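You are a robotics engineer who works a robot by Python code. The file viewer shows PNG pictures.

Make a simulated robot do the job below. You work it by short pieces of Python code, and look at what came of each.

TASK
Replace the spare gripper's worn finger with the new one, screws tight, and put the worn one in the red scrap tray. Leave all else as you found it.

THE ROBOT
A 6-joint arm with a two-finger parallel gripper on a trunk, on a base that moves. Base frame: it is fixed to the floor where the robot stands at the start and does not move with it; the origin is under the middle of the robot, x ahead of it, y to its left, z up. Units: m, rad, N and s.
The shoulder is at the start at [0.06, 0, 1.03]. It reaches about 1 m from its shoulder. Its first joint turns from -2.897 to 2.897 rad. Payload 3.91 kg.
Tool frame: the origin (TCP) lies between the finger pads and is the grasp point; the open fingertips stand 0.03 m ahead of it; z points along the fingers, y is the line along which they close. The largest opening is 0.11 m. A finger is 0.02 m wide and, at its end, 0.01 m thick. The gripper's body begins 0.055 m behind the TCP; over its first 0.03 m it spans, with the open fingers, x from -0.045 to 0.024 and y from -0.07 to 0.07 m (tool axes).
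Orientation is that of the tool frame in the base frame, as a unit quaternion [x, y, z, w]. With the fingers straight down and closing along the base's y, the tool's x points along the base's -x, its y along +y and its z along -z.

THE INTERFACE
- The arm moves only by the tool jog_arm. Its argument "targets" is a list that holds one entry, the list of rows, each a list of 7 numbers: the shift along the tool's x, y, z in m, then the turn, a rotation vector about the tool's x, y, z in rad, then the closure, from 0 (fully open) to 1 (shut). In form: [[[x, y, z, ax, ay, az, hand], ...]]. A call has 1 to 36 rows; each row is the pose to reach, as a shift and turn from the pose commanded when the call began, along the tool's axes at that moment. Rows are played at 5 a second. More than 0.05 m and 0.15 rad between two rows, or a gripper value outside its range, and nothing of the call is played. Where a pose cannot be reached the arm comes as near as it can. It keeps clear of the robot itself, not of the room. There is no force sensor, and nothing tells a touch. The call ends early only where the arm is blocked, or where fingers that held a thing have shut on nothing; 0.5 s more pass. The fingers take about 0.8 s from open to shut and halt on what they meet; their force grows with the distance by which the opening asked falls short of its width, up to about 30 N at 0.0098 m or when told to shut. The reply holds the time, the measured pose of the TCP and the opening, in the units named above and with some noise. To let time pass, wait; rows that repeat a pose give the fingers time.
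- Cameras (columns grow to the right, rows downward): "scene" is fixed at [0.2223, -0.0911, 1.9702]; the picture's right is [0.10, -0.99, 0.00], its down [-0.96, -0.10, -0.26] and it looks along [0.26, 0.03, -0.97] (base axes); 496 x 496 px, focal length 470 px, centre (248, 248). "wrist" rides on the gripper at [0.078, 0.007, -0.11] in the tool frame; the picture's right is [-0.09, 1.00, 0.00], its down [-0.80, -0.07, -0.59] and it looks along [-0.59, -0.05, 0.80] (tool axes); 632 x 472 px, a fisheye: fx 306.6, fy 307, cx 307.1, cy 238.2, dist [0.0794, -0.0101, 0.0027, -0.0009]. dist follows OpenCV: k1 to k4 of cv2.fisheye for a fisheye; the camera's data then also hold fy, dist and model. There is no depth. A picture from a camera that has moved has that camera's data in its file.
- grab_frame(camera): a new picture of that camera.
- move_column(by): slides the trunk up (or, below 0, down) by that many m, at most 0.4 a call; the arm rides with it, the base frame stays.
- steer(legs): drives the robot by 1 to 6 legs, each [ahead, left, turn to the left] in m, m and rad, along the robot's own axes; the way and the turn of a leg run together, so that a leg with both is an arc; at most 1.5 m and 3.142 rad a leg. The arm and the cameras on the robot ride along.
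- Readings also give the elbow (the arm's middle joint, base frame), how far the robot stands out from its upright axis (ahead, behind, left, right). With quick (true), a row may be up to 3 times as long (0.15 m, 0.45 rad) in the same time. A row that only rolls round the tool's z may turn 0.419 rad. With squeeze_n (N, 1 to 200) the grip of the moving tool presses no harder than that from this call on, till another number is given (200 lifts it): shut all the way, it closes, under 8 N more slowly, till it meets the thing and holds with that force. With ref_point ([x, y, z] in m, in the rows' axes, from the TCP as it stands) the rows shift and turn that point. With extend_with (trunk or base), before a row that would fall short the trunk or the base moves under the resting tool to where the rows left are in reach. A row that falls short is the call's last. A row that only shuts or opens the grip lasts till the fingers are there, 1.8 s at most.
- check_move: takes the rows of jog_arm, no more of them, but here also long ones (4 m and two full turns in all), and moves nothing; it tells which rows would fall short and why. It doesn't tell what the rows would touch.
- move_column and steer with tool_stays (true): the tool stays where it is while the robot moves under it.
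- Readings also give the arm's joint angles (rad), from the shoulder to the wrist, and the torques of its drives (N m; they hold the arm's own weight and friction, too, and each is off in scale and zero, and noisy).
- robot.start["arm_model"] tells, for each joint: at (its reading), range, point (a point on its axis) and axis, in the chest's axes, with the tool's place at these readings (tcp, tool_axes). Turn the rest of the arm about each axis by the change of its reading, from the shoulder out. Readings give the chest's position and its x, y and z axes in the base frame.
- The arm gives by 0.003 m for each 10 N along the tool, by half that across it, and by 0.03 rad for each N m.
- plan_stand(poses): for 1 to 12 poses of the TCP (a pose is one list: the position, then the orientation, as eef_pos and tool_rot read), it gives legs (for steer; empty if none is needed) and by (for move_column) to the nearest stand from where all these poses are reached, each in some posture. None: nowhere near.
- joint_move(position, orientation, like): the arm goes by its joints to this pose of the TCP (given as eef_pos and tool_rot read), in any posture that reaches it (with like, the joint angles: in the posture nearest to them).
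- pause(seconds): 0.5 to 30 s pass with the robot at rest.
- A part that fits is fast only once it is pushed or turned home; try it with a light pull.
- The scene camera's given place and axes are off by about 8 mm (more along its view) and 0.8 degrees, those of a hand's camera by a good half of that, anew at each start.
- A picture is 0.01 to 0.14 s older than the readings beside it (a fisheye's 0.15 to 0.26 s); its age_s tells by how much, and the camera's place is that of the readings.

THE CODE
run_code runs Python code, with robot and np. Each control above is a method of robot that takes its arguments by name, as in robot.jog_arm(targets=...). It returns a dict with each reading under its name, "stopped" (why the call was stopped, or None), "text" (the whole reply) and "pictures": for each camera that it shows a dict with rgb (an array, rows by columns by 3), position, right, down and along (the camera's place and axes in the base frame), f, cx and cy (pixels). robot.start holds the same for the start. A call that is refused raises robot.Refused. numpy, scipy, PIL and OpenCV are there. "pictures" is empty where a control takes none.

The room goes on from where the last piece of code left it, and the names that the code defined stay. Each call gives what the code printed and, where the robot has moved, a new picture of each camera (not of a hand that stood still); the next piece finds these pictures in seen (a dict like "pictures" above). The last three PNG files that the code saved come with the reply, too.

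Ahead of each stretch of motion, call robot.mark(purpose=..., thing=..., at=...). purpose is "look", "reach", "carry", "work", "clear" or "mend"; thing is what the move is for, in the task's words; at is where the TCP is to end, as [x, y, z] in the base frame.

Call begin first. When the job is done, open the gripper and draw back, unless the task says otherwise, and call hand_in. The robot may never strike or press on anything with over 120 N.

Request:
begin()

```text
The code runs in /workdir/runs/start0.
time: 0.0
eef_pos: [0.2537, 0.4039, 1.1694]
tool_rot: [0.0, 1.0, -0.001, 0.0]
grip_width: 0.1098
joint angles: [-1.269, 0.321, 0.0, 1.333, 0.0, 1.487, 1.269]
joint torques: [0.04, -13.44, -0.2, -8.2, -1.17, -0.09, 0.0]
elbow: [0.0858, 0.0841, 1.4541]
trunk travel left (down, up): [-0.445, 0.095]
robot x, y, heading: [-0.0006, 0.0011, -0.001]
stands out: [0.299, 0.28, 0.475, 0.28]
chest position: [0.0008, 0.0005, 1.0304]
chest axes: [[1.0, 0.0, 0.0001], [0.0, 1.0, -0.0012], [-0.0001, 0.0012, 1.0]]
at 0 s; pictures: scene, wrist
```

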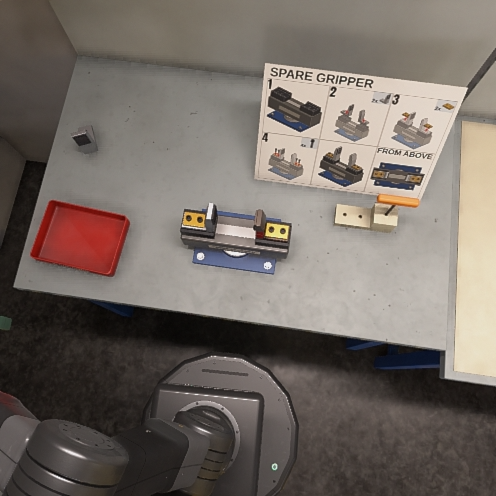

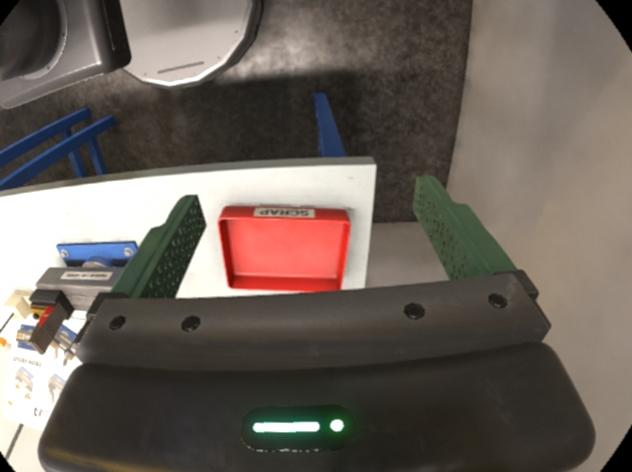

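```python
from PIL import Image
import cv2, os
print(robot.start.keys())
print(robot.start['arm_model'])
P=robot.start['pictures']
for k,v in P.items():
    print(k,{a:b for a,b in v.items() if a!='rgb'})
def crop(p,box,s,name):
    im=Image.fromarray(p['rgb'] if isinstance(p,dict) else p).crop(box)
    im=im.resize((int(im.width*s),int(im.height*s)),Image.BICUBIC); im.save(name)
crop(P['scene'],(245,55,475,215),5,'a.png')
crop(P['scene'],(165,180,435,290),5,'b.png')
crop(P['scene'],(20,100,150,290),5,'c.png')
print([m for m in dir(robot) if not m.startswith('_')])
```

```text
dict_keys(['stopped', 'text', 'time', 'eef_pos', 'tool_rot', 'grip_width', 'joint angles', 'joint torques', 'elbow', 'trunk travel left (down, up)', 'robot x, y, heading', 'stands out', 'chest position', 'chest axes', 'pictures', 'arm_model'])
{'at': [-1.26816, 0.32166, 0.0, 1.33326, -0.00017, 1.48685, 1.26816], 'range': [[-2.86234, 2.86234], [-1.46608, 2.05949], [0.0, 0.0], [0.03491, 2.6529], [-2.86234, 2.86234], [-2.00713, 2.00713], [-3.00197, 3.00197]], 'point': [[0.06, -0.001, -0.1799], [0.0601, -0.0012, 0.0001], [0.0722, 0.0376, 0.1225], [0.0865, 0.0828, 0.424], [0.1194, 0.1884, 0.3646], [0.2542, 0.4019, 0.3443], [0.2542, 0.402, 0.2743]], 'axis': [[-0.0001, 0.0012, -1.0], [-0.9546, 0.298, 0.0004], [0.0, 0.0, 0.0], [-0.9546, 0.298, 0.0004], [0.2969, 0.9513, -0.0829], [-0.9546, 0.298, 0.0003], [0.0, 0.0011, -1.0]], 'slides': [False, False, False, False, False, False, False], 'tcp': [0.2542, 0.4021, 0.1393], 'tool_axes': [[-1.0, 0.0, 0.0], [0.0, 1.0, 0.0011], [0.0, 0.0011, -1.0]]}
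scene {'position': array([ 0.2223, -0.0911,  1.9702]), 'right': array([ 0.1019, -0.9948,  0.    ]), 'down': array([-0.9604, -0.0984, -0.2606]), 'along': array([ 0.2592,  0.0266, -0.9655]), 'f': 470.1, 'cx': 248.0, 'cy': 248.0, 'age_s': 0.08}
wrist {'position': array([0.1759, 0.4121, 1.2779]), 'right': array([ 0.0883,  0.9961, -0.0014]), 'down': array([ 0.8011, -0.0701,  0.5944]), 'along': array([ 0.592 , -0.0536, -0.8042]), 'f': 306.6, 'cx': 307.1, 'cy': 238.2, 'fy': 307.0, 'dist': array([ 0.0794, -0.0101,  0.0027, -0.0009]), 'model': 'fisheye', 'age_s': 0.239}
['Refused', 'start']
at 0 s; pictures: a.png, b.png, c.png
```

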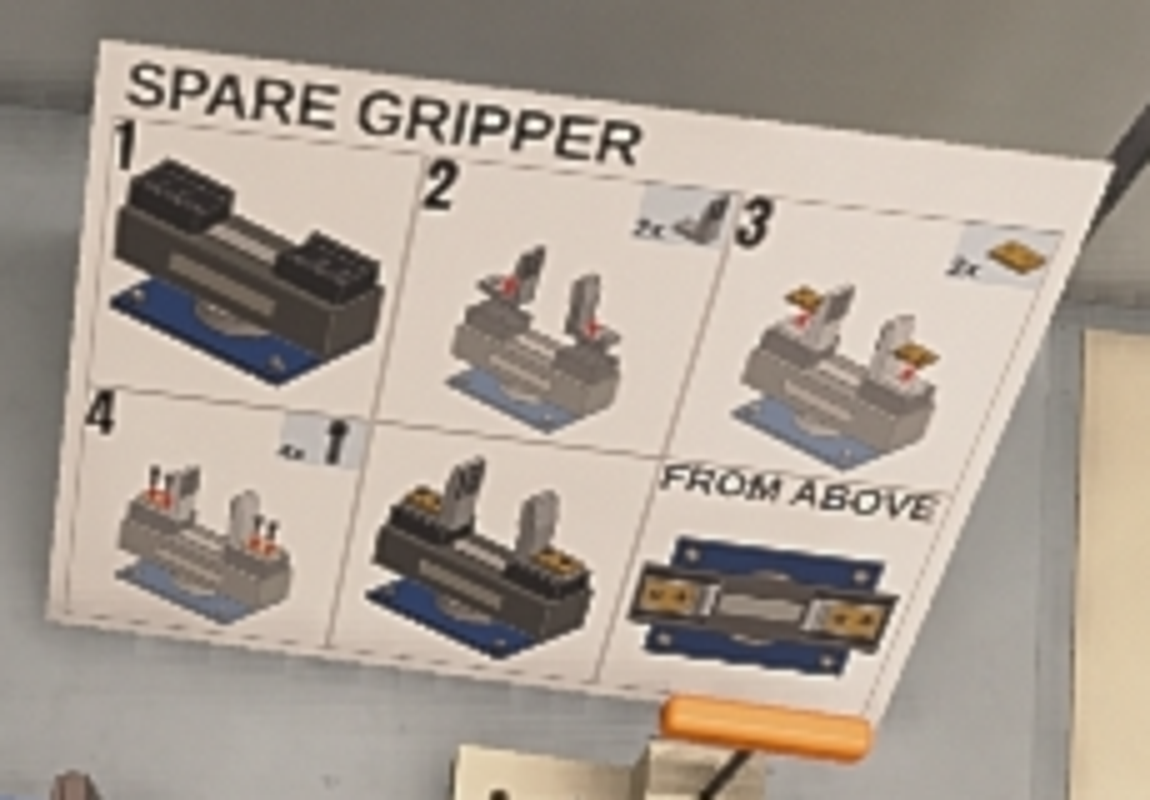

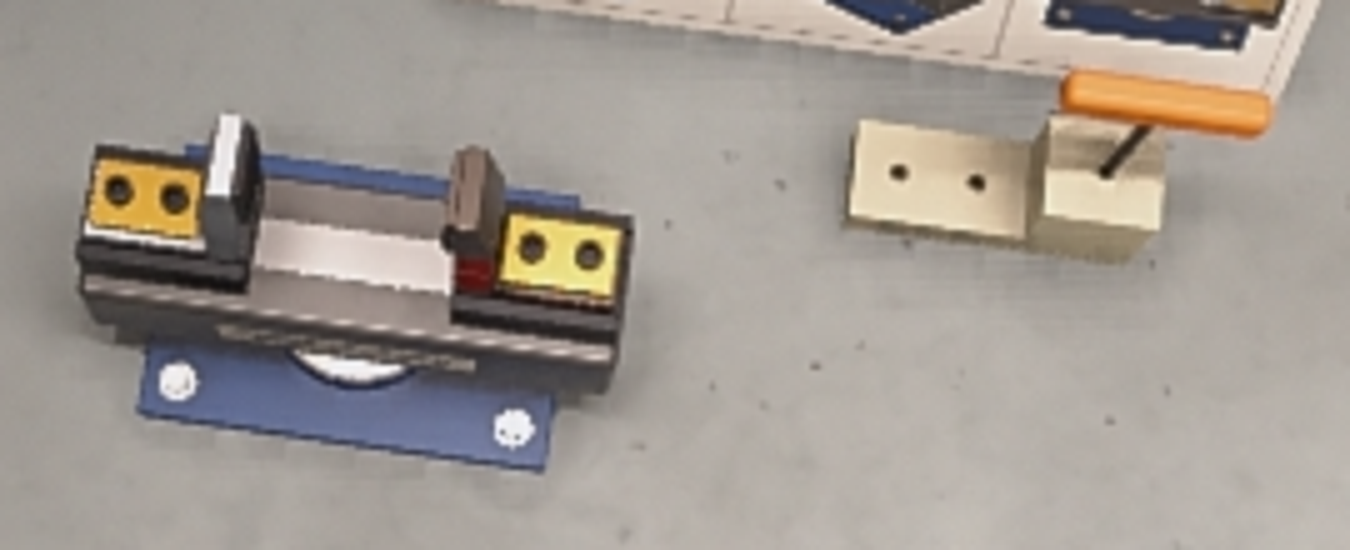

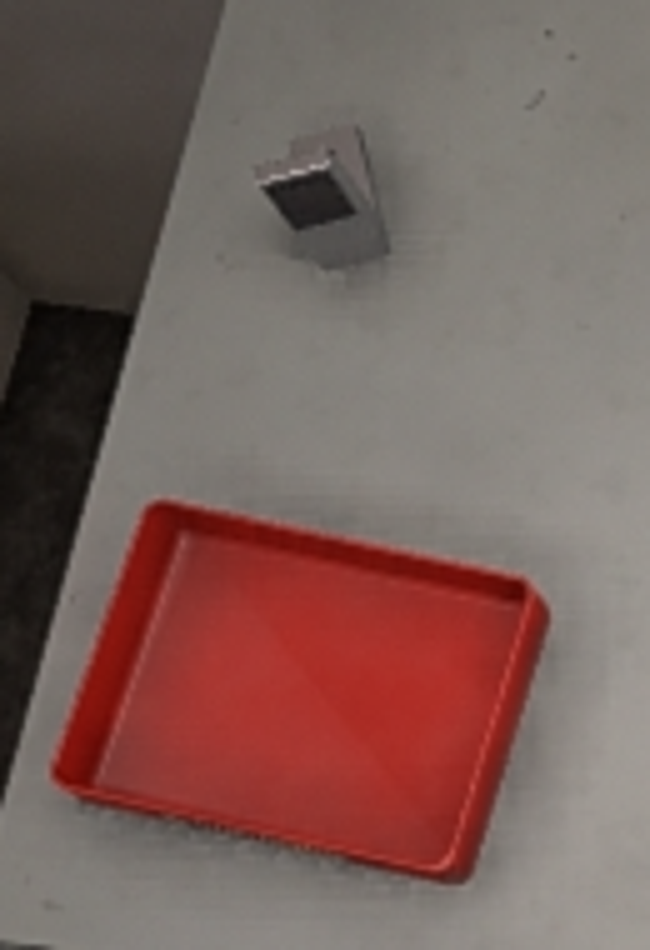

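```python
from scipy.spatial.transform import Rotation as Rot
def grab(cam,n=1):
    ims=[]
    for i in range(n):
        r=robot.grab_frame(camera=cam)
        p=r['pictures'][cam]; ims.append(p['rgb'].astype(np.float32))
    p=dict(p); p['rgb']=np.clip(np.mean(ims,0),0,255).astype(np.uint8); p['rgbf']=np.mean(ims,0)
    p['r']={k:v for k,v in r.items() if k!='pictures'}
    return p
def ray(p,u,v):
    if p.get('model')=='fisheye':
        K=np.array([[p['f'],0,p['cx']],[0,p['fy'],p['cy']],[0,0,1]])
        xd=(u-p['cx'])/p['f']; yd=(v-p['cy'])/p['fy']; td=np.hypot(xd,yd); th=td; k=p['dist']
        for _ in range(20):
            th=td/(1+k[0]*th**2+k[1]*th**4+k[2]*th**6+k[3]*th**8)
        s=np.sin(th)/max(td,1e-9); d=np.array([xd*s,yd*s,np.cos(th)])
    else:
        d=np.array([(u-p['cx'])/p['f'],(v-p['cy'])/p['f'],1])
    w=d[0]*np.array(p['right'])+d[1]*np.array(p['down'])+d[2]*np.array(p['along'])
    return np.array(p['position']),w/np.linalg.norm(w)
def proj(p,X):
    X=np.atleast_2d(X)-p['position']
    c=np.stack([X@p['right'],X@p['down'],X@p['along']],1)
    if p.get('model')=='fisheye':
        r=np.hypot(c[:,0],c[:,1]); th=np.arctan2(r,c[:,2]); k=p['dist']
        td=th*(1+k[0]*th**2+k[1]*th**4+k[2]*th**6+k[3]*th**8)
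        s=td/np.maximum(r,1e-12)
        return np.stack([p['cx']+p['f']*c[:,0]*s,p['cy']+p['fy']*c[:,1]*s],1)
    return np.stack([p['cx']+p['f']*c[:,0]/c[:,2],p['cy']+p['f']*c[:,1]/c[:,2]],1)
def onz(p,u,v,z):
    o,d=ray(p,u,v); return o+d*(z-o[2])/d[2]
def tri(obs):
    A=np.zeros((3,3));b=np.zeros(3);R=[]
    for p,u,v in obs:
        o,d=ray(p,u,v);M=np.eye(3)-np.outer(d,d);A+=M;b+=M@o;R.append((o,M))
    X=np.linalg.solve(A,b)
    return X,[float(np.linalg.norm(M@(X-o))) for o,M in R]
S0=grab('scene',12); W0=grab('wrist',6)
print(S0['r'])
crop(S0,(245,55,475,215),6,'a.png')
crop(S0,(165,180,435,290),6,'b.png')
crop(W0,(0,180,400,440),4,'c.png')
print(tri([(S0,13,287),(W0,376,165)]))
```

```text
{'stopped': None, 'text': 'taken', 'taken': ''}
(array([0.37034218, 0.50266226, 0.83373274]), [3.819059182232143e-06, 3.819059182321845e-06])
at 0 s; pictures: a.png, b.png, c.png
```

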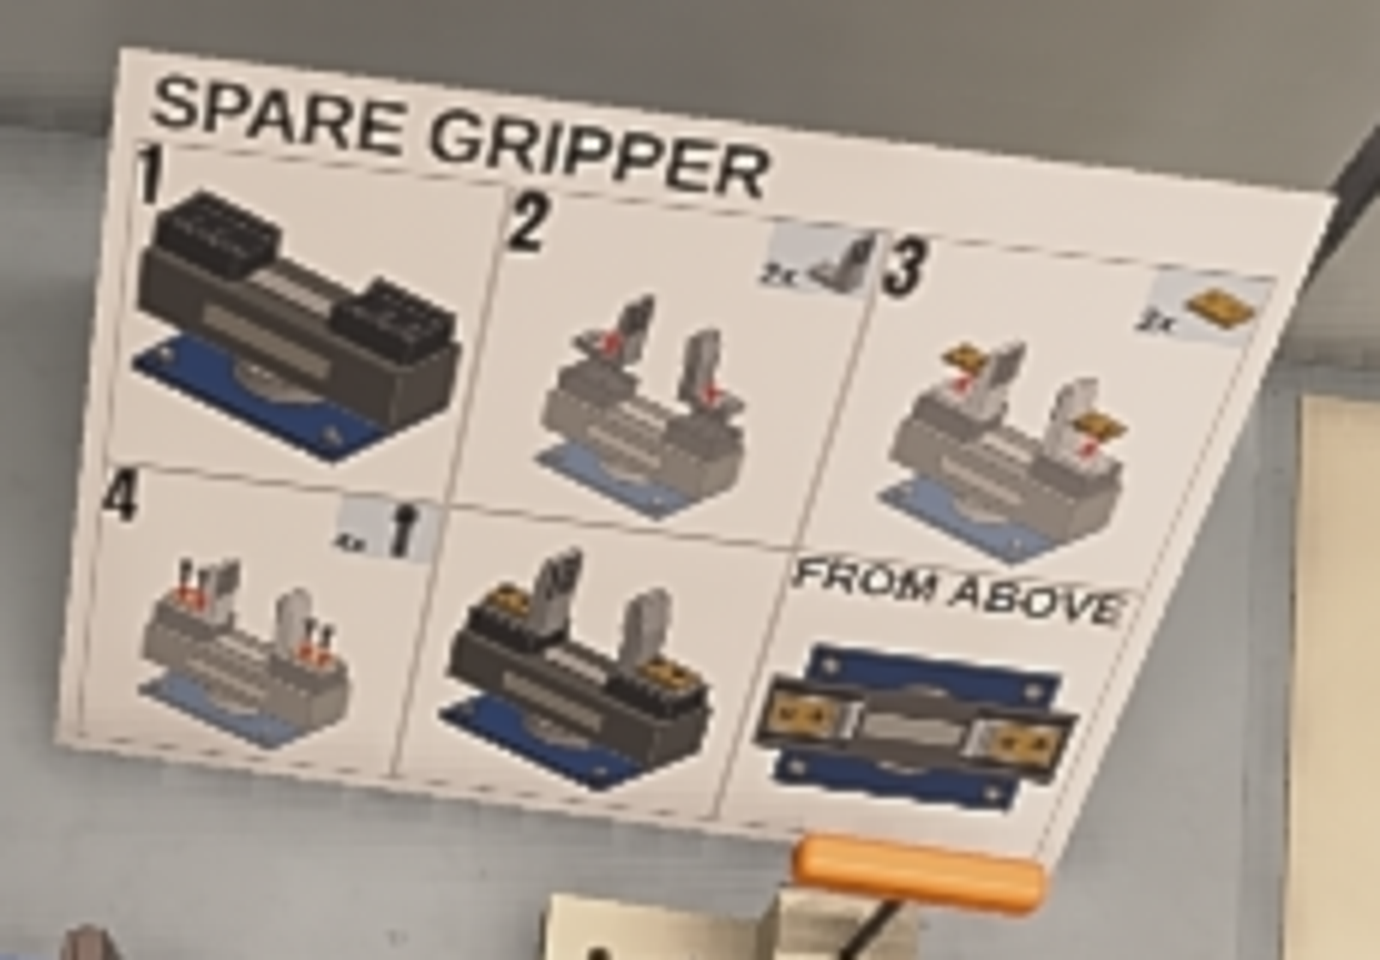

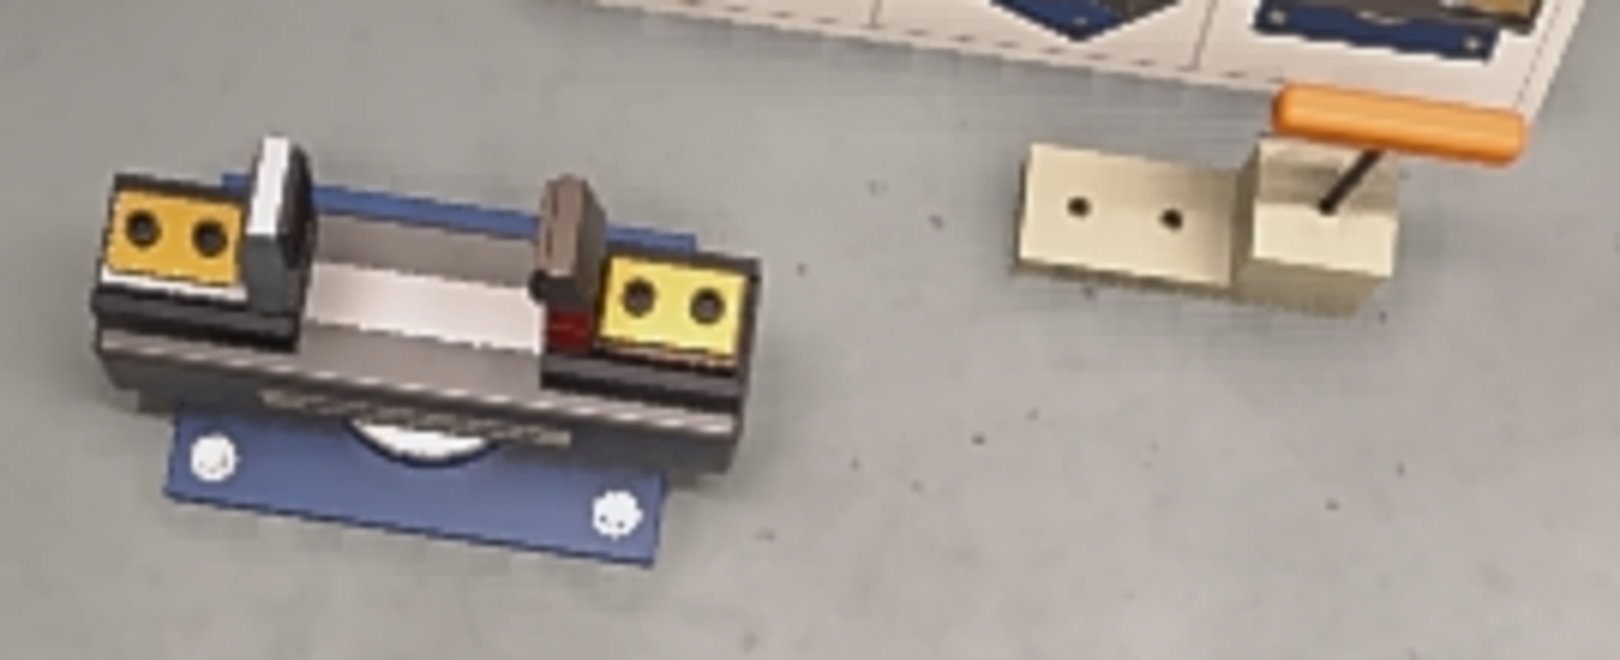

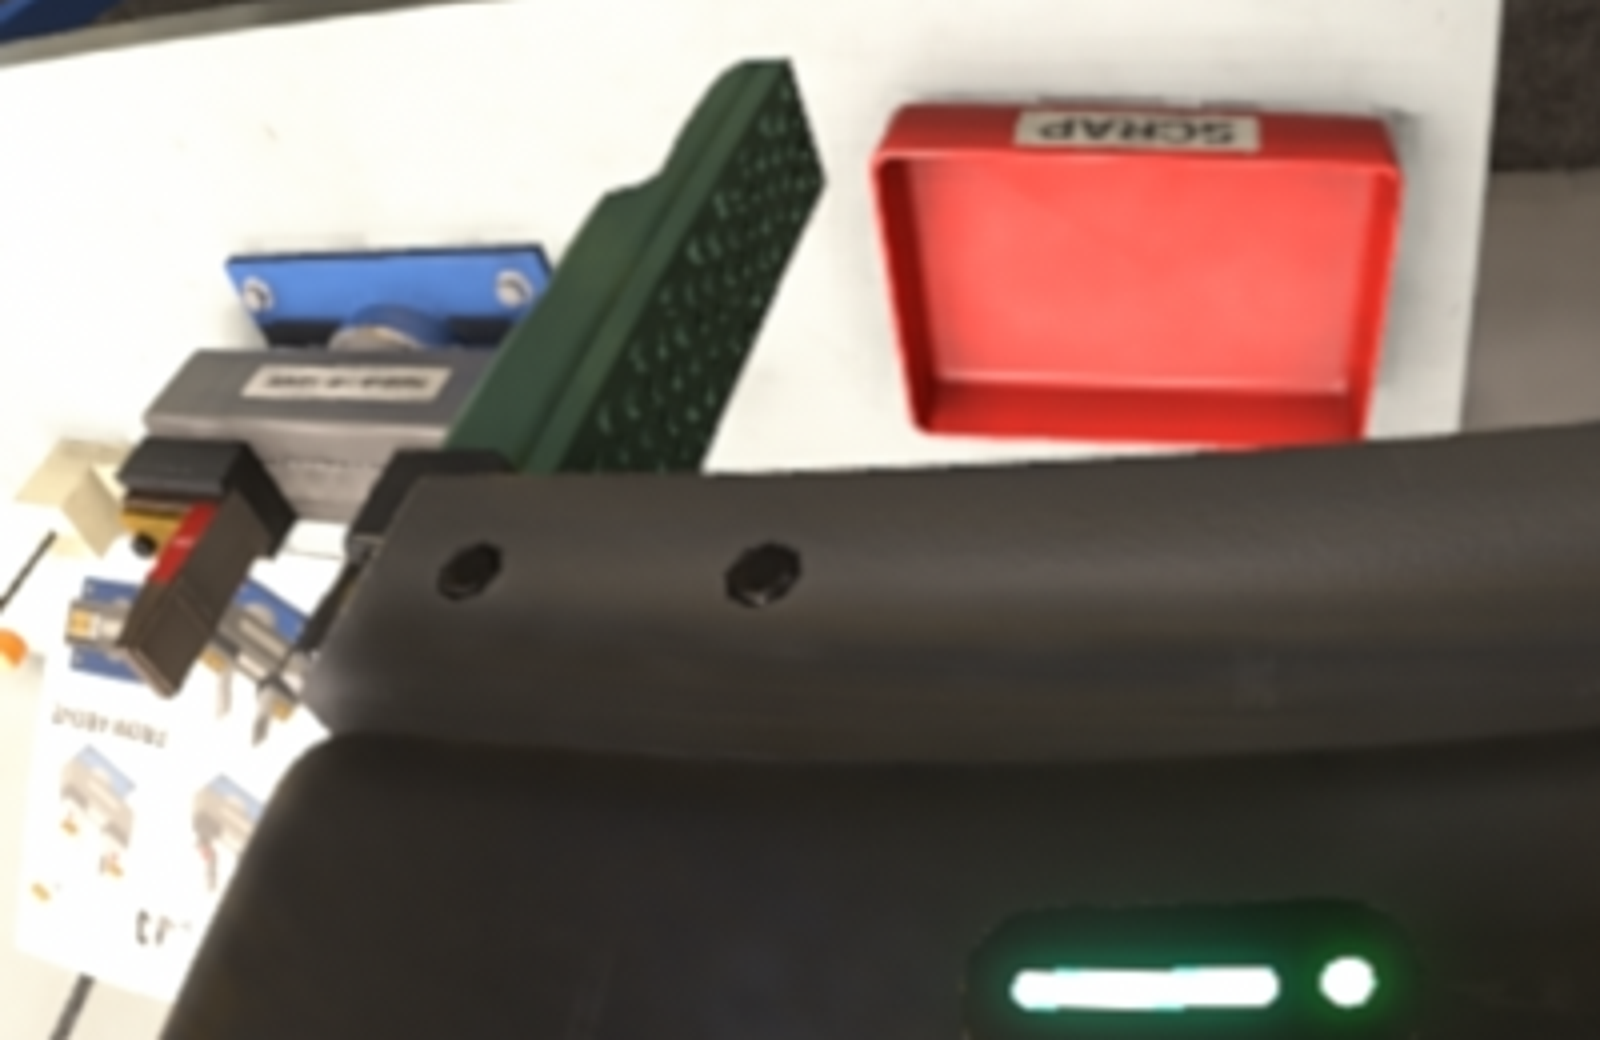

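```python
np.set_printoptions(precision=4,suppress=True,linewidth=160)
s=lambda x,y:(S0,165+x/6,180+y/6); w=lambda x,y:(W0,x/4,180+y/4)
print('plate FL',tri([s(163,492),w(540,248)]))
print('plate FR',tri([s(655,562),w(228,263)]))
print('bolt FL',tri([s(213,457),w(513,292)]))
print('bolt FR',tri([s(617,513),w(255,298)]))
print('worn top near',tri([s(556,274),w(122,650)]))
print('worn top far',tri([s(566,179),w(168,695)]))
print('jaw corner near inner',tri([s(545,352),w(235,470)]))
print('key block top NR',tri([s(1393,275),w(15,490)]))
print('key hole',tri([s(1327,208),w(50,537)]))
print('tray NR',tri([(S0,20+465/5,100+878/5),w(875,155)]))
print('tray NL',tri([(S0,20+55/5,100+785/5),w(1400,170)]))
for z in (0.93,0.94,0.95,0.96):
    print(z,[onz(*s(*q),z) for q in [(638,297),(708,305),(143,228),(210,237)]])
print('key handle',[ (z,onz(*s(1280,110),z),onz(*s(1525,135),z)) for z in (0.95,0.98,1.0)])
print('new finger',onz(S0,20+345/5,100+262/5,0.833))
print('sign',onz(S0,255,179,0.833),onz(S0,419,202,0.833))
im=Image.fromarray(W0['rgb']).rotate(180); im.crop((432,30,632,260)).resize((1200,1380),Image.BICUBIC).save('a.png')
crop(S0,(60,115,110,165),20,'b.png')
```

```text
plate FL (array([0.4663, 0.068 , 0.8642]), [0.004661867657463427, 0.0046618676574636045])
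plate FR (array([ 0.4565, -0.131 ,  0.8685]), [0.004808412578834371, 0.004808412578834275])
bolt FL (array([0.4817, 0.0491, 0.8741]), [0.003273958676480803, 0.003273958676480743])
bolt FR (array([ 0.4729, -0.114 ,  0.8782]), [0.004627000873933435, 0.004627000873933406])
worn top near (array([ 0.5076, -0.0827,  1.0727]), [0.003950446894684748, 0.0039504468946846725])
worn top far (array([ 0.5414, -0.0831,  1.0717]), [0.004292684912945457, 0.004292684912945486])
jaw corner near inner (array([ 0.5074, -0.0815,  0.9693]), [0.007028373331649674, 0.007028373331649678])
key block top NR (array([ 0.5858, -0.4071,  0.9189]), [0.008092063731619834, 0.00809206373161978])
key hole (array([ 0.6078, -0.3757,  0.9348]), [0.005219690120532211, 0.005219690120532185])
tray NR (array([0.4164, 0.2501, 0.8812]), [0.0016061179191750425, 0.001606117919175099])
tray NL (array([0.4409, 0.4533, 0.8823]), [0.002102319935958165, 0.002102319935958278])
0.93 [array([ 0.5512, -0.1117,  0.93  ]), array([ 0.5507, -0.1388,  0.93  ]), array([0.5596, 0.0822, 0.93  ]), array([0.5586, 0.0558, 0.93  ])]
0.94 [array([ 0.5481, -0.1115,  0.94  ]), array([ 0.5476, -0.1384,  0.94  ]), array([0.5563, 0.0805, 0.94  ]), array([0.5553, 0.0544, 0.94  ])]
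0.95 [array([ 0.5449, -0.1113,  0.95  ]), array([ 0.5444, -0.1379,  0.95  ]), array([0.5531, 0.0789, 0.95  ]), array([0.5521, 0.053 , 0.95  ])]
0.96 [array([ 0.5417, -0.1111,  0.96  ]), array([ 0.5413, -0.1375,  0.96  ]), array([0.5498, 0.0772, 0.96  ]), array([0.5489, 0.0516, 0.96  ])]
key handle [(0.95, array([ 0.6453, -0.3508,  0.95  ]), array([ 0.6446, -0.4449,  0.95  ])), (0.98, array([ 0.6329, -0.3432,  0.98  ]), array([ 0.6322, -0.4345,  0.98  ])), (1.0, array([ 0.6246, -0.3381,  1.    ]), array([ 0.6239, -0.4276,  1.    ]))]
new finger [0.7458 0.3863 0.833 ]
sign [ 0.7149 -0.0589  0.833 ] [ 0.6944 -0.485   0.833 ]
at 0 s; pictures: a.png, b.png
```

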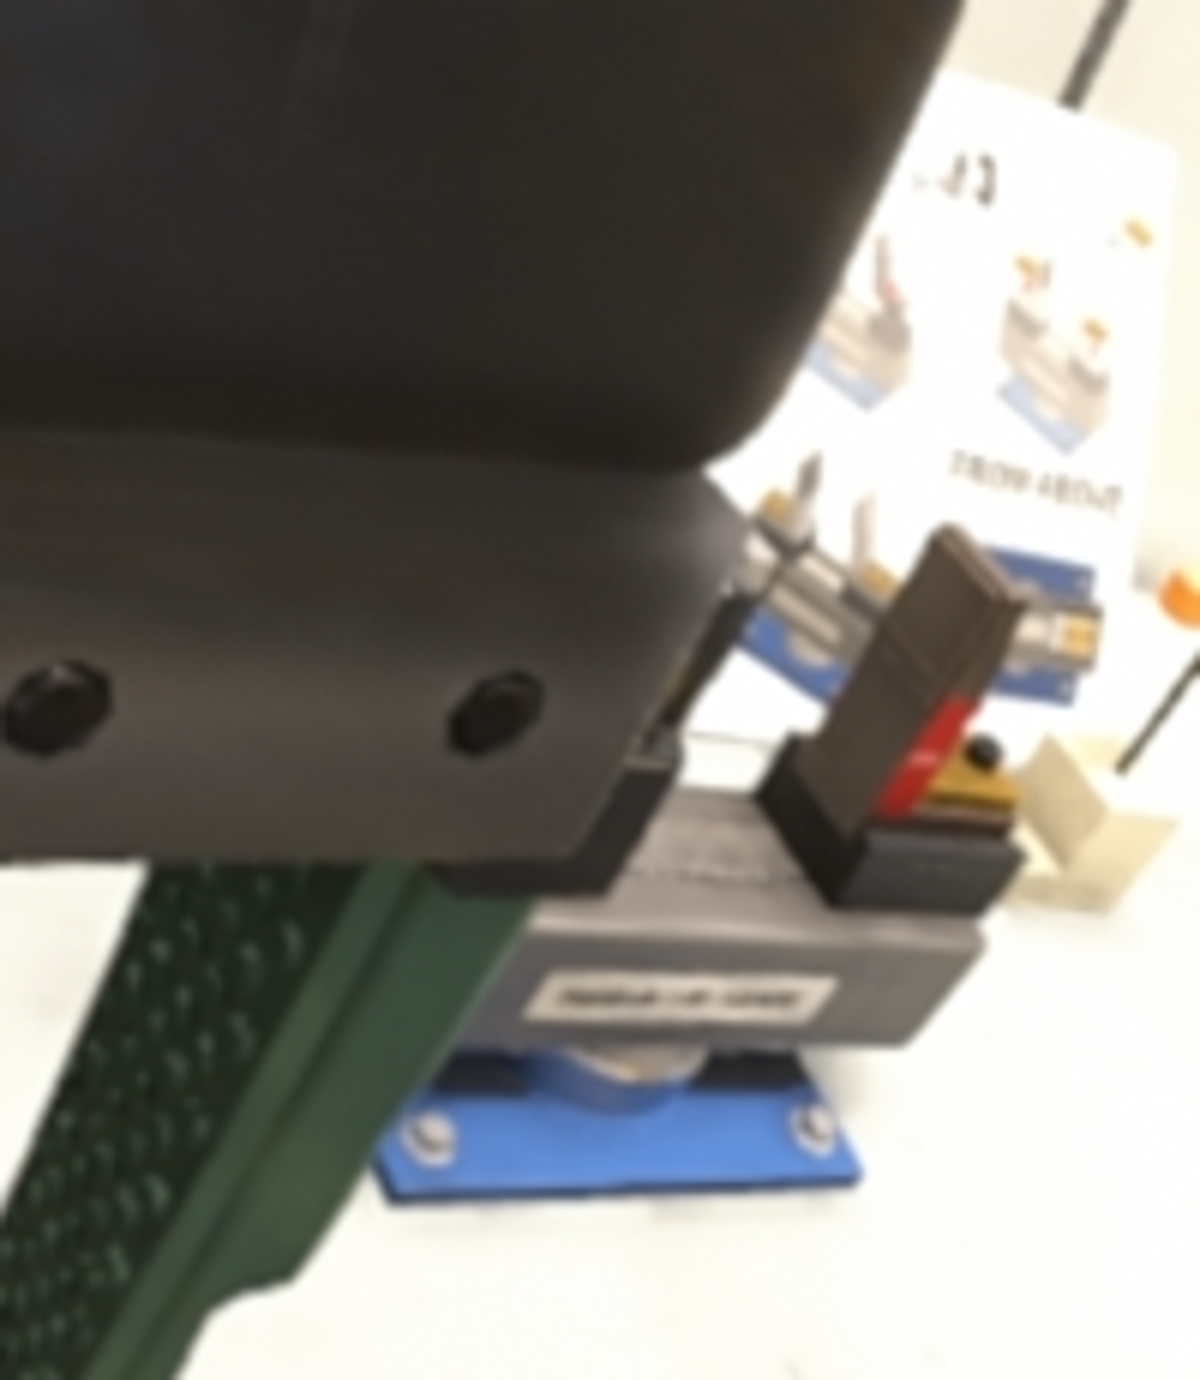

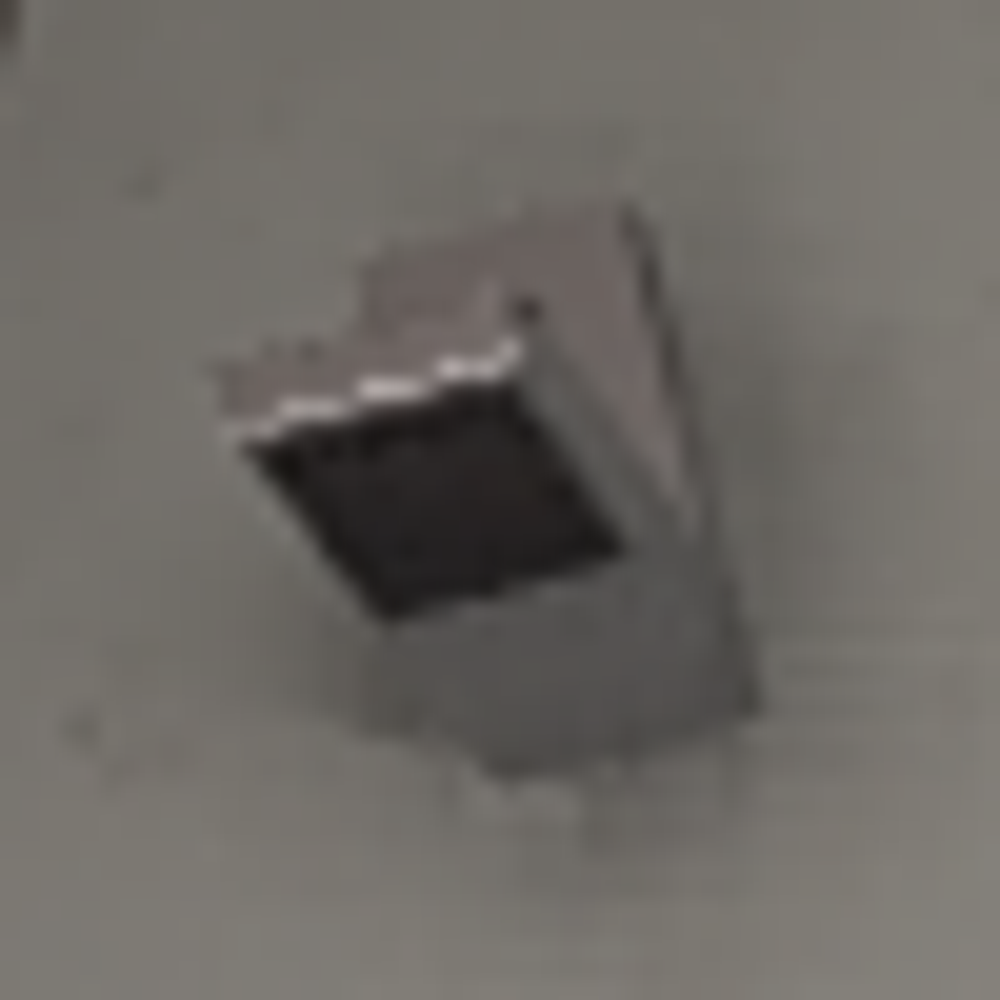

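```python
for i in range(4):
    p=robot.grab_frame(camera='wrist')['pictures']['wrist']; print(p['position'],p['along'],p['right'],p['age_s'])
print('sign TR',tri([(S0,467.5,88.3),(W0,4,417)]))
for z in (1.0,1.05,1.1,1.15):print(onz(S0,467.5,88.3,z),onz(S0,265,62.7,z))
print(onz(S0,254.3,178.7,0.85),onz(S0,419,202,0.85))
print(repr(p['position']),repr(p['right']))
print(robot.start['text'])
```

```text
[0.1759 0.4121 1.2779] [ 0.592  -0.0536 -0.8042] [ 0.0883  0.9961 -0.0014] 0.239
[0.1759 0.4121 1.2779] [ 0.592  -0.0536 -0.8042] [ 0.0883  0.9961 -0.0014] 0.239
[0.1759 0.4121 1.2779] [ 0.592  -0.0536 -0.8042] [ 0.0883  0.9961 -0.0014] 0.239
[0.1759 0.4121 1.2779] [ 0.592  -0.0536 -0.8042] [ 0.0883  0.9961 -0.0014] 0.239
sign TR (array([ 0.8161, -0.4757,  1.1403]), [0.005100791218614819, 0.005100791218614523])
[ 0.9226 -0.5386  1.    ] [ 0.9436 -0.058   1.    ]
[ 0.8865 -0.5155  1.05  ] [ 0.9064 -0.0597  1.05  ]
[ 0.8505 -0.4924  1.1   ] [ 0.8693 -0.0614  1.1   ]
[ 0.8144 -0.4694  1.15  ] [ 0.8321 -0.0631  1.15  ]
[ 0.7082 -0.0575  0.85  ] [ 0.6874 -0.4792  0.85  ]
array([0.1759, 0.4121, 1.2779]) array([ 0.0883,  0.9961, -0.0014])
time: 0.0
eef_pos: [0.2537, 0.4039, 1.1694]
tool_rot: [0.0, 1.0, -0.001, 0.0]
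grip_width: 0.1098
joint angles: [-1.269, 0.321, 0.0, 1.333, 0.0, 1.487, 1.269]
joint torques: [0.04, -13.44, -0.2, -8.2, -1.17, -0.09, 0.0]
elbow: [0.0858, 0.0841, 1.4541]
trunk travel left (down, up): [-0.445, 0.095]
robot x, y, heading: [-0.0006, 0.0011, -0.001]
stands out: [0.299, 0.28, 0.475, 0.28]
chest position: [0.0008, 0.0005, 1.0304]
chest axes: [[1.0, 0.0, 0.0001], [0.0, 1.0, -0.0012], [-0.0001, 0.0012, 1.0]]
at 0 s; pictures: none, as the robot has not moved
```

```python
import pickle
R0=Rot.from_quat([0,1,0,0])
def RY(yaw): return Rot.from_rotvec([0,0,yaw])*R0
D=np.deg2rad
cmd=dict(p=np.array([0.2543,0.4032,1.1695]),yaw=0.0,g=0.0,tilt=np.zeros(2))
def Rof(yaw,tilt): return Rot.from_rotvec([tilt[0],tilt[1],0])*RY(yaw)
LOG=[]
def mkrows(seq):
    Rc=Rof(cmd['yaw'],cmd['tilt']); rows=[]
    for p,yaw,g,t in seq:
        d=Rc.inv().apply(np.array(p)-cmd['p']); rv=(Rc.inv()*Rof(yaw,t)).as_rotvec()
        rows.append([float(x) for x in (*d,*rv,min(1,max(0,g)))])
    return rows
def yaw_of(q):
    M=Rot.from_quat(q).as_matrix(); return np.arctan2(-M[0,1],M[1,1])
def play(seq,verbose=True,**kw):
    r=robot.jog_arm(targets=[mkrows(seq)],**kw)
    p,yaw,g,t=seq[-1]
    cmd.update(p=np.array(p,float),yaw=yaw,g=g,tilt=np.array(t,float))
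    e={k:v for k,v in r.items() if k!='pictures'}; e['cmd']={k:np.copy(v) for k,v in cmd.items()}
    pics=r.get('pictures') or {}
    e['W']=pics.get('wrist') or robot.grab_frame(camera='wrist')['pictures']['wrist']
    e['S']=pics.get('scene') or robot.grab_frame(camera='scene')['pictures']['scene']
    LOG.append(e)
    if verbose or r['stopped']: show(e)
    if r['stopped']: print('!!!! STOPPED',r['text'])
    return e
def show(e):
    M=Rot.from_quat(e['tool_rot']).as_matrix()
    print('#%d t=%.1f'%(len(LOG)-1,e['time']),'pos',np.array(e['eef_pos']),'err mm',np.round(1000*(np.array(e['eef_pos'])-e['cmd']['p']),1),'yaw %.1f/%.1f'%(np.rad2deg(yaw_of(e['tool_rot'])),np.rad2deg(e['cmd']['yaw'])),'z',M[:2,2],'w',e['grip_width'],'\n    q',e['joint angles'],'tq',e['joint torques'])
def path(wps,v=0.2,w=0.6,blend=0.04,nmin=2,ramp=0.35):
    # wps: list of (pos,yaw,g[,tilt]); corners blended, eased in and out
    K=[np.r_[cmd['p'],cmd['yaw'],cmd['g'],cmd['tilt']]]
    for q in wps:
        t=q[3] if len(q)>3 else K[-1][5:7]
        K.append(np.r_[q[0],K[-1][3] if q[1] is None else q[1],K[-1][4] if q[2] is None else q[2],t])
    K=np.array(K); pts=[K[0]]
    for i in range(1,len(K)-1):
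        la=np.linalg.norm(K[i,:3]-K[i-1,:3]); lb=np.linalg.norm(K[i+1,:3]-K[i,:3])
        a=K[i]+(K[i-1]-K[i])*min(0.45,blend/max(la,1e-9)); b=K[i]+(K[i+1]-K[i])*min(0.45,blend/max(lb,1e-9))
        for s_ in np.linspace(0,1,15): pts.append((1-s_)**2*a+2*s_*(1-s_)*K[i]+s_**2*b)
    pts.append(K[-1]); pts=np.array(pts); d=np.diff(pts,axis=0)
    dt=np.maximum(np.maximum(np.linalg.norm(d[:,:3],axis=1)/v,np.sqrt(d[:,3]**2+d[:,5]**2+d[:,6]**2)/w),1e-6)
    T=np.r_[0,np.cumsum(dt)]; tr=min(0.6,T[-1]*0.8); Tt=T[-1]+tr; n=max(nmin,int(np.ceil(Tt/0.2)))
    seq=[]
    for t in np.linspace(0,Tt,n+1)[1:]:
        s_=t*t/(2*tr) if t<tr else (T[-1]-(Tt-t)**2/(2*tr) if t>Tt-tr else t-tr/2)
        x=np.array([np.interp(s_,T,pts[:,j]) for j in range(7)]); seq.append((x[:3],x[3],x[4],x[5:7]))
    return seq
def go(wps,v=0.2,w=0.6,blend=0.04,nmin=2,verbose=True,**kw):
    seq=path(wps,v,w,blend,nmin)
    while len(seq)>36:
        e=play(seq[:36],verbose=False,**kw); seq=seq[36:]
        if e['stopped']: return e
    return play(seq,verbose=verbose,**kw)
def up(p,box=None,s=2,name='a.png'):
    im=Image.fromarray(p['rgb'])
    if box: im=im.crop(box)
    im.resize((int(im.width*s),int(im.height*s)),Image.BICUBIC).save(name)
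robot.mark(purpose='reach',thing='hex key',at=[0.61,-0.376,1.04])
e=go([((0.41,0.03,1.145),D(15),0.25)],v=0.22)
print(e['text']); print(e['W']['age_s'])
up(e['W'],s=2.5)
```

```text
#0 t=3.0 pos [0.4102 0.0313 1.1432] err mm [ 0.2  1.3 -1.8] yaw 14.9/15.0 z [-0.0008  0.0059] w 0.084 
    q [-0.272, 0.119, 0.0, 1.632, 0.005, 1.391, 0.01] tq [-0.56, -8.38, -0.76, -8.31, -1.28, 0.04, 0.07]
time: 3.0
eef_pos: [0.4102, 0.0313, 1.1432]
tool_rot: [-0.13, 0.992, 0.003, 0.0]
grip_width: 0.084
joint angles: [-0.272, 0.119, 0.0, 1.632, 0.005, 1.391, 0.01]
joint torques: [-0.56, -8.38, -0.76, -8.31, -1.28, 0.04, 0.07]
elbow: [0.0608, -0.0002, 1.4631]
joints allow a turn about the tool's z of: [2.967, -2.967]
trunk travel left (down, up): [-0.445, 0.095]
robot x, y, heading: [-0.0006, 0.0011, -0.001]
stands out: [0.459, 0.28, 0.28, 0.28]
chest position: [0.0007, 0.0, 1.0307]
chest axes: [[1.0, 0.0, -0.0005], [0.0, 1.0, -0.0001], [0.0005, 0.0001, 1.0]]
0.23
at 3 s; pictures: scene, wrist, a.png
```

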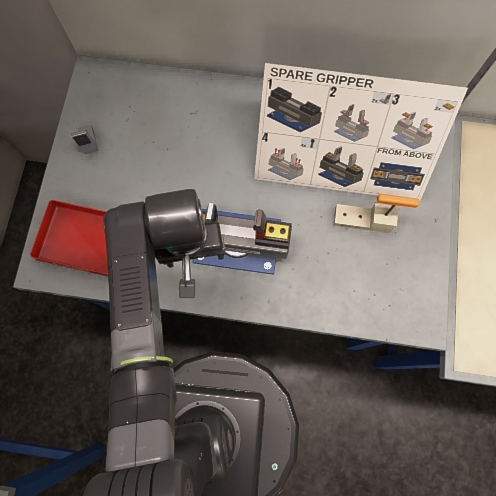

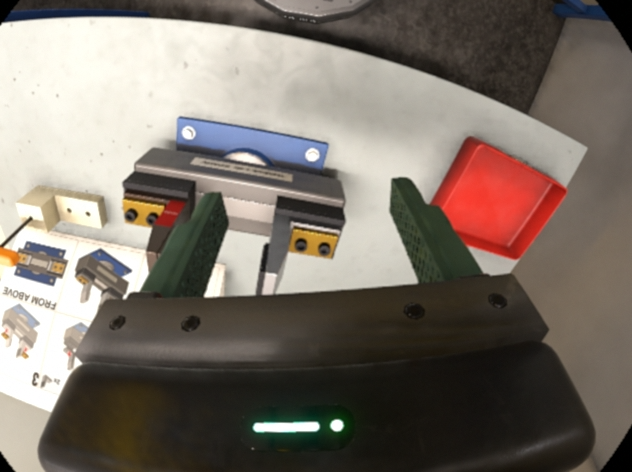

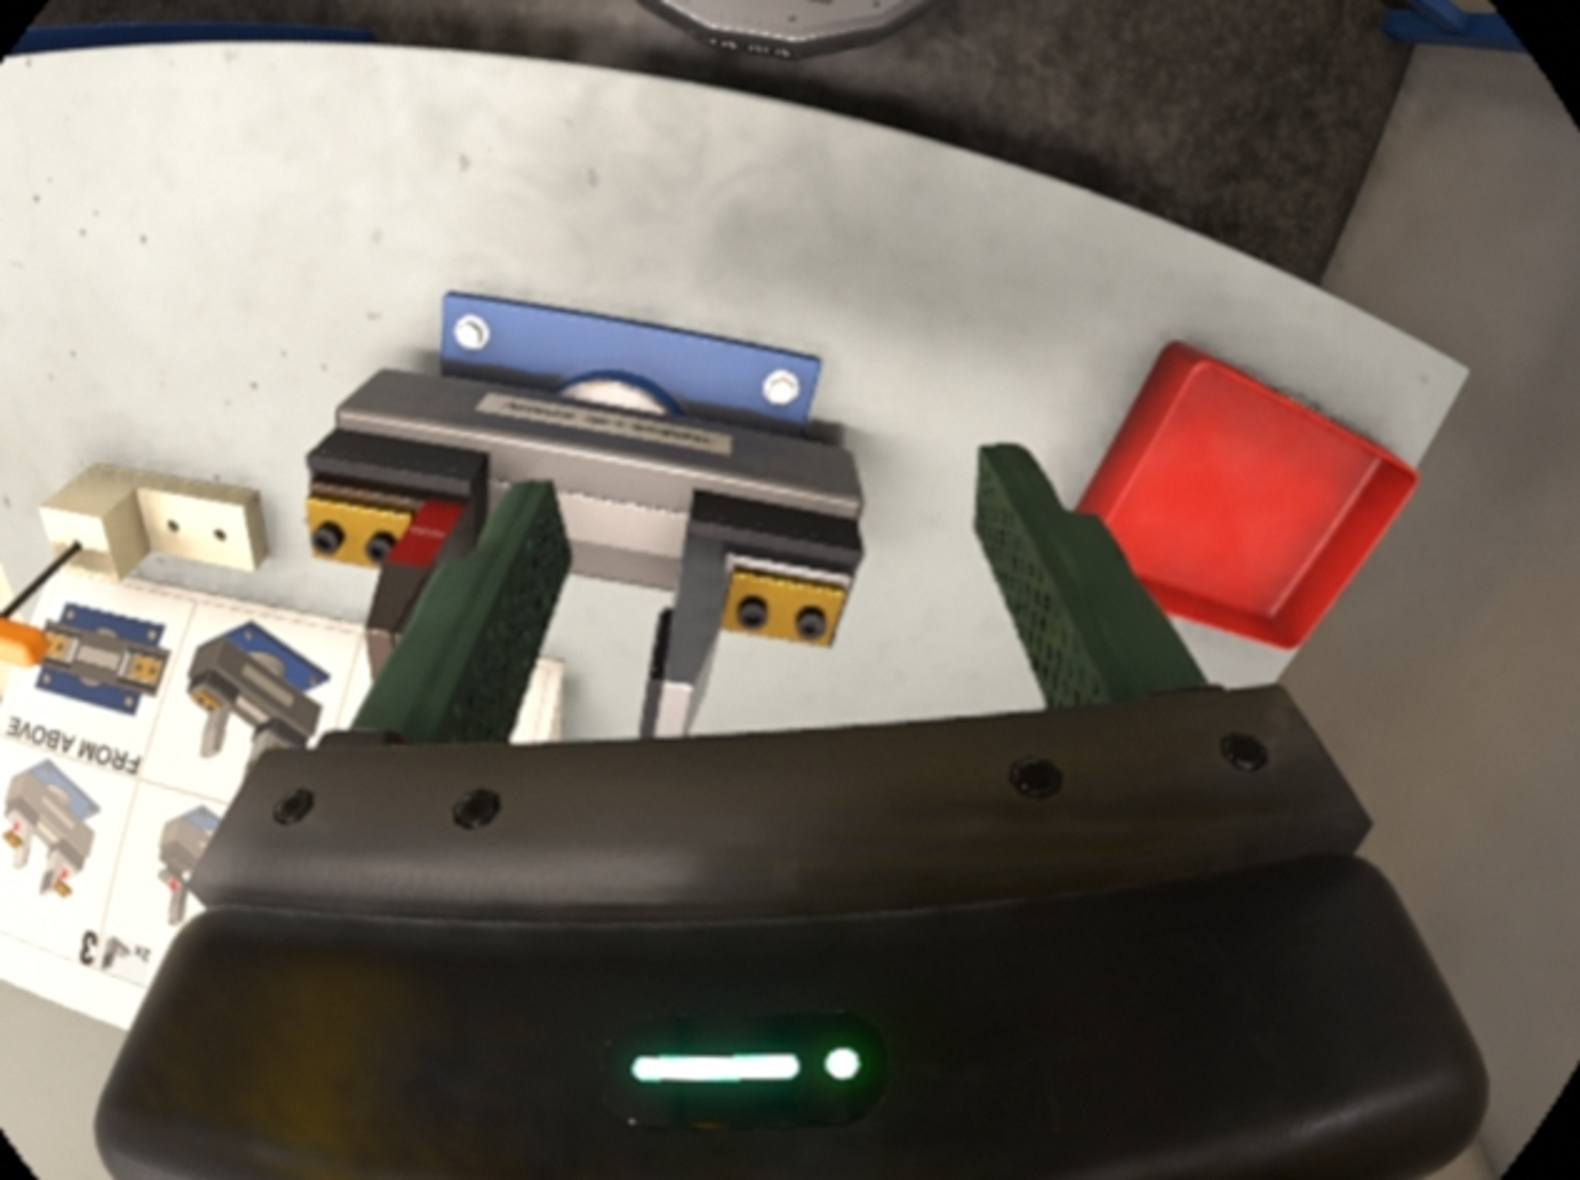

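```python
W1=seen['wrist']; print(W1['position'],LOG[0]['W']['position'],W1['along'],LOG[0]['W']['along'],np.abs(W1['rgb'].astype(int)-LOG[0]['W']['rgb']).mean())
g=robot.grab_frame(camera='wrist')['pictures']['wrist']; print(g['position'],g['along'],np.abs(W1['rgb'].astype(int)-g['rgb']).mean(),g['age_s'])
def rect(p,o,ex,ey,wx,wy,res):
    xs=np.arange(-wx/2,wx/2,res); ys=np.arange(-wy/2,wy/2,res)
    X,Y=np.meshgrid(xs,ys); Pw=np.array(o)+X.reshape(-1,1)*np.array(ex)+Y.reshape(-1,1)*np.array(ey)
    uv=proj(p,Pw).astype(np.float32)-0.5
    return cv2.remap(p['rgb'],uv[:,0].reshape(X.shape),uv[:,1].reshape(X.shape),cv2.INTER_CUBIC)
print(tri([(W1,471/2.5,332/2.5),w(255,298)]),tri([(W1,781/2.5,386/2.5),w(513,292)]))
print(tri([(W1,1470/2.5,370/2.5),(W0,376,165)]))
print('worn top',tri([(W1,378/2.5,630/2.5),w(122,650)]))
print('screw out',tri([(W1,326/2.5,542/2.5),w(143,547)]))
a=rect(W1,(0.495,-0.03,0.93),(0,-1,0),(0,0,-1),0.16,0.06,0.00015)
b=rect(W0,(0.495,-0.03,0.93),(0,-1,0),(0,0,-1),0.16,0.06,0.00015)
Image.fromarray(np.vstack([a,b])).save('a.png')
Image.fromarray(W1['rgb']).crop((110,110,360,300)).rotate(180).resize((1500,1140),Image.BICUBIC).save('b.png')
```

```text
[0.3333 0.0181 1.2541] [0.3333 0.0181 1.2541] [ 0.5842  0.105  -0.8048] [ 0.5842  0.105  -0.8048] 5.812554753986984
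[0.3333 0.0181 1.2541] [ 0.5842  0.105  -0.8048] 0.9675811699921333 0.23
(array([ 0.4654, -0.1105,  0.8811]), [0.00042046092275428346, 0.0004204609227541322]) (array([0.4743, 0.0516, 0.8776]), [0.00111669019110395, 0.0011166901911040447])
(array([0.3587, 0.4972, 0.8605]), [6.24540657856909e-05, 6.245406578553874e-05])
worn top (array([ 0.5012, -0.0812,  1.0725]), [0.000934389471298531, 0.0009343894712983895])
screw out (array([ 0.5165, -0.1356,  1.0055]), [0.0004624931592547207, 0.0004624931592545881])
at 3 s; pictures: a.png, b.png
```

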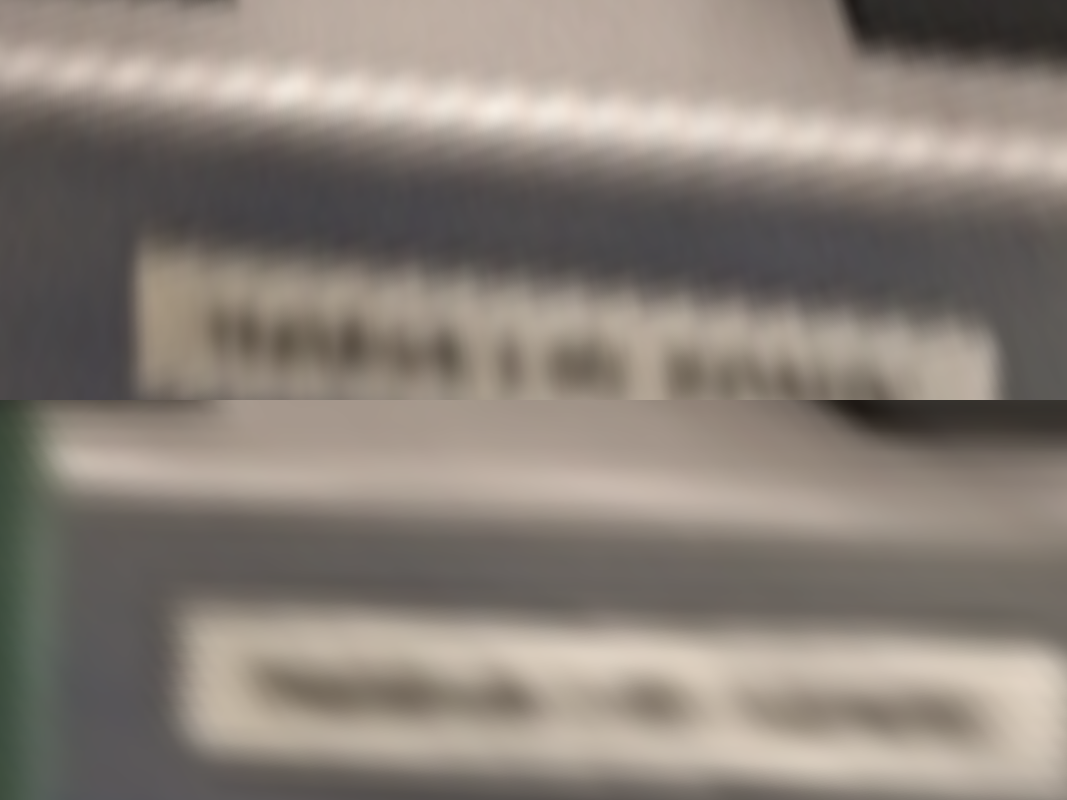

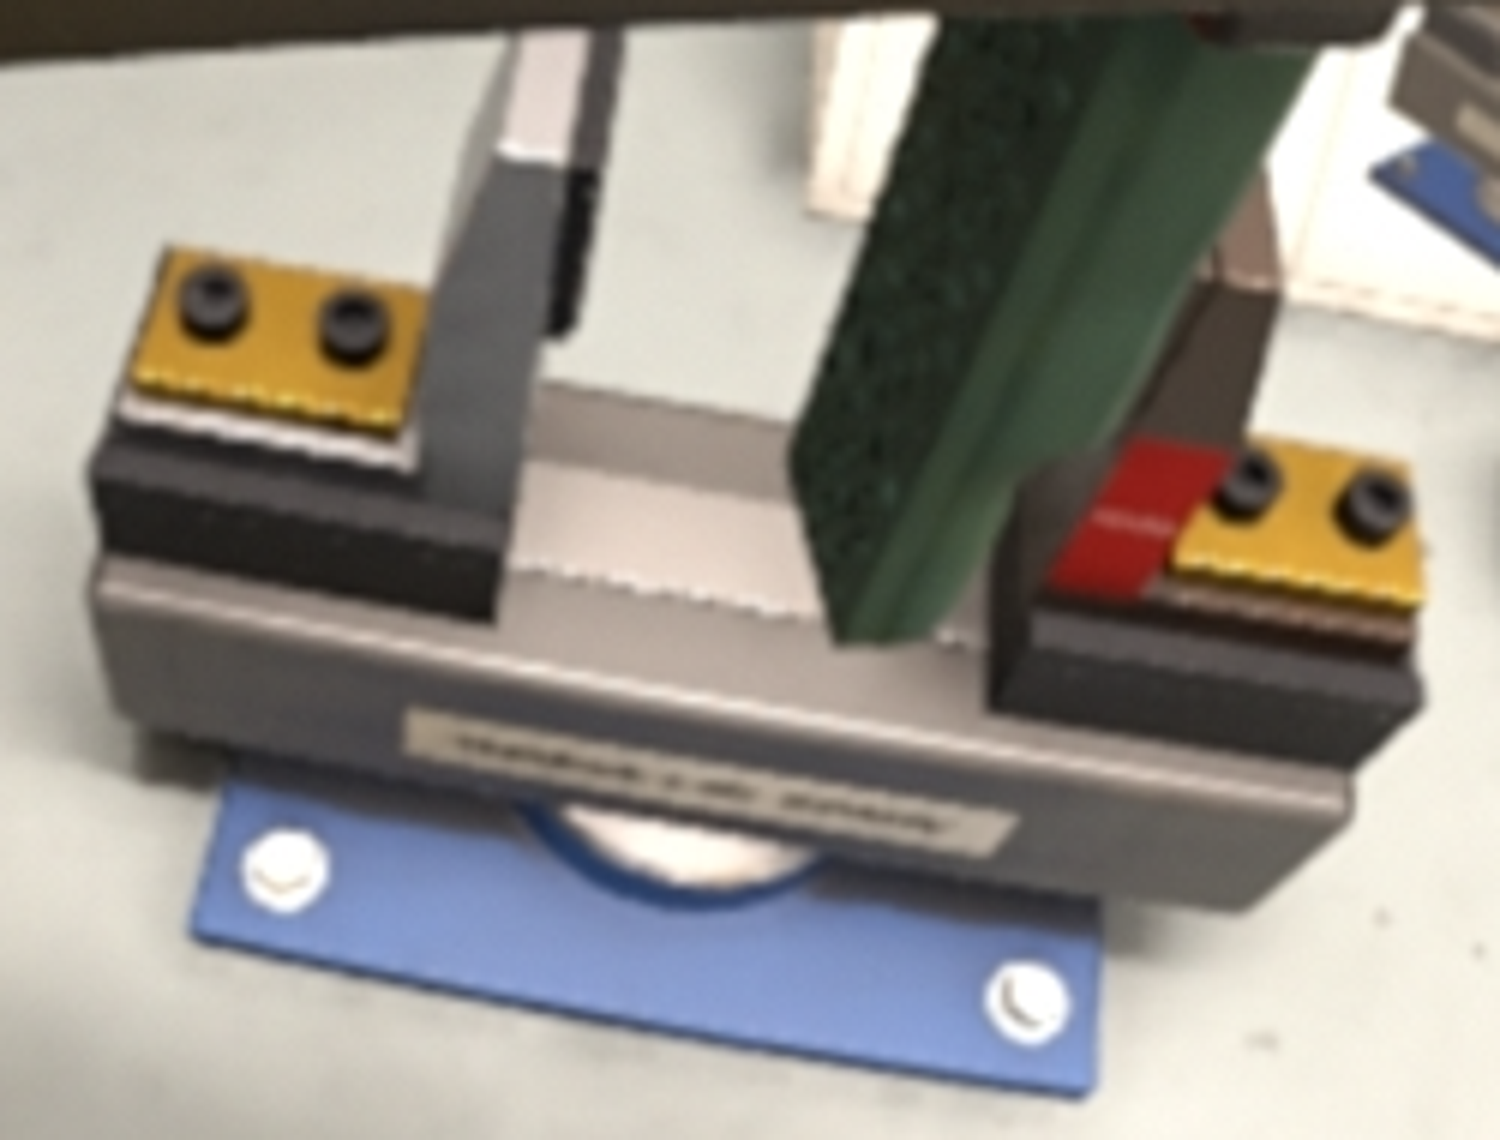

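```python
def snap(cam='wrist'): return robot.grab_frame(camera=cam)['pictures'][cam]
LOG[0]['W2']=g
_play=play
def play(seq,verbose=True,**kw):
    e=_play(seq,verbose,**kw); e['W2']=snap(); return e
e=go([((0.495,-0.125,1.125),D(48),0.25)],v=0.2)
print(e['W']['position'],e['W2']['position'],np.abs(e['W']['rgb'].astype(int)-e['W2']['rgb']).mean())
up(e['W2'],(0,0,632,330),s=3)
```

```text
#1 t=5.1 pos [ 0.4953 -0.1244  1.1239] err mm [ 0.3  0.6 -1.1] yaw 48.1/48.0 z [0.0055 0.0024] w 0.084 
    q [0.134, 0.358, 0.0, 1.414, 0.002, 1.365, -0.974] tq [-0.48, -12.86, -0.24, -7.72, -1.38, -0.2, 0.02]
[ 0.4371 -0.177   1.233 ] [ 0.4371 -0.177   1.233 ] 4.451083458485304
at 5 s; pictures: scene, wrist, a.png
```

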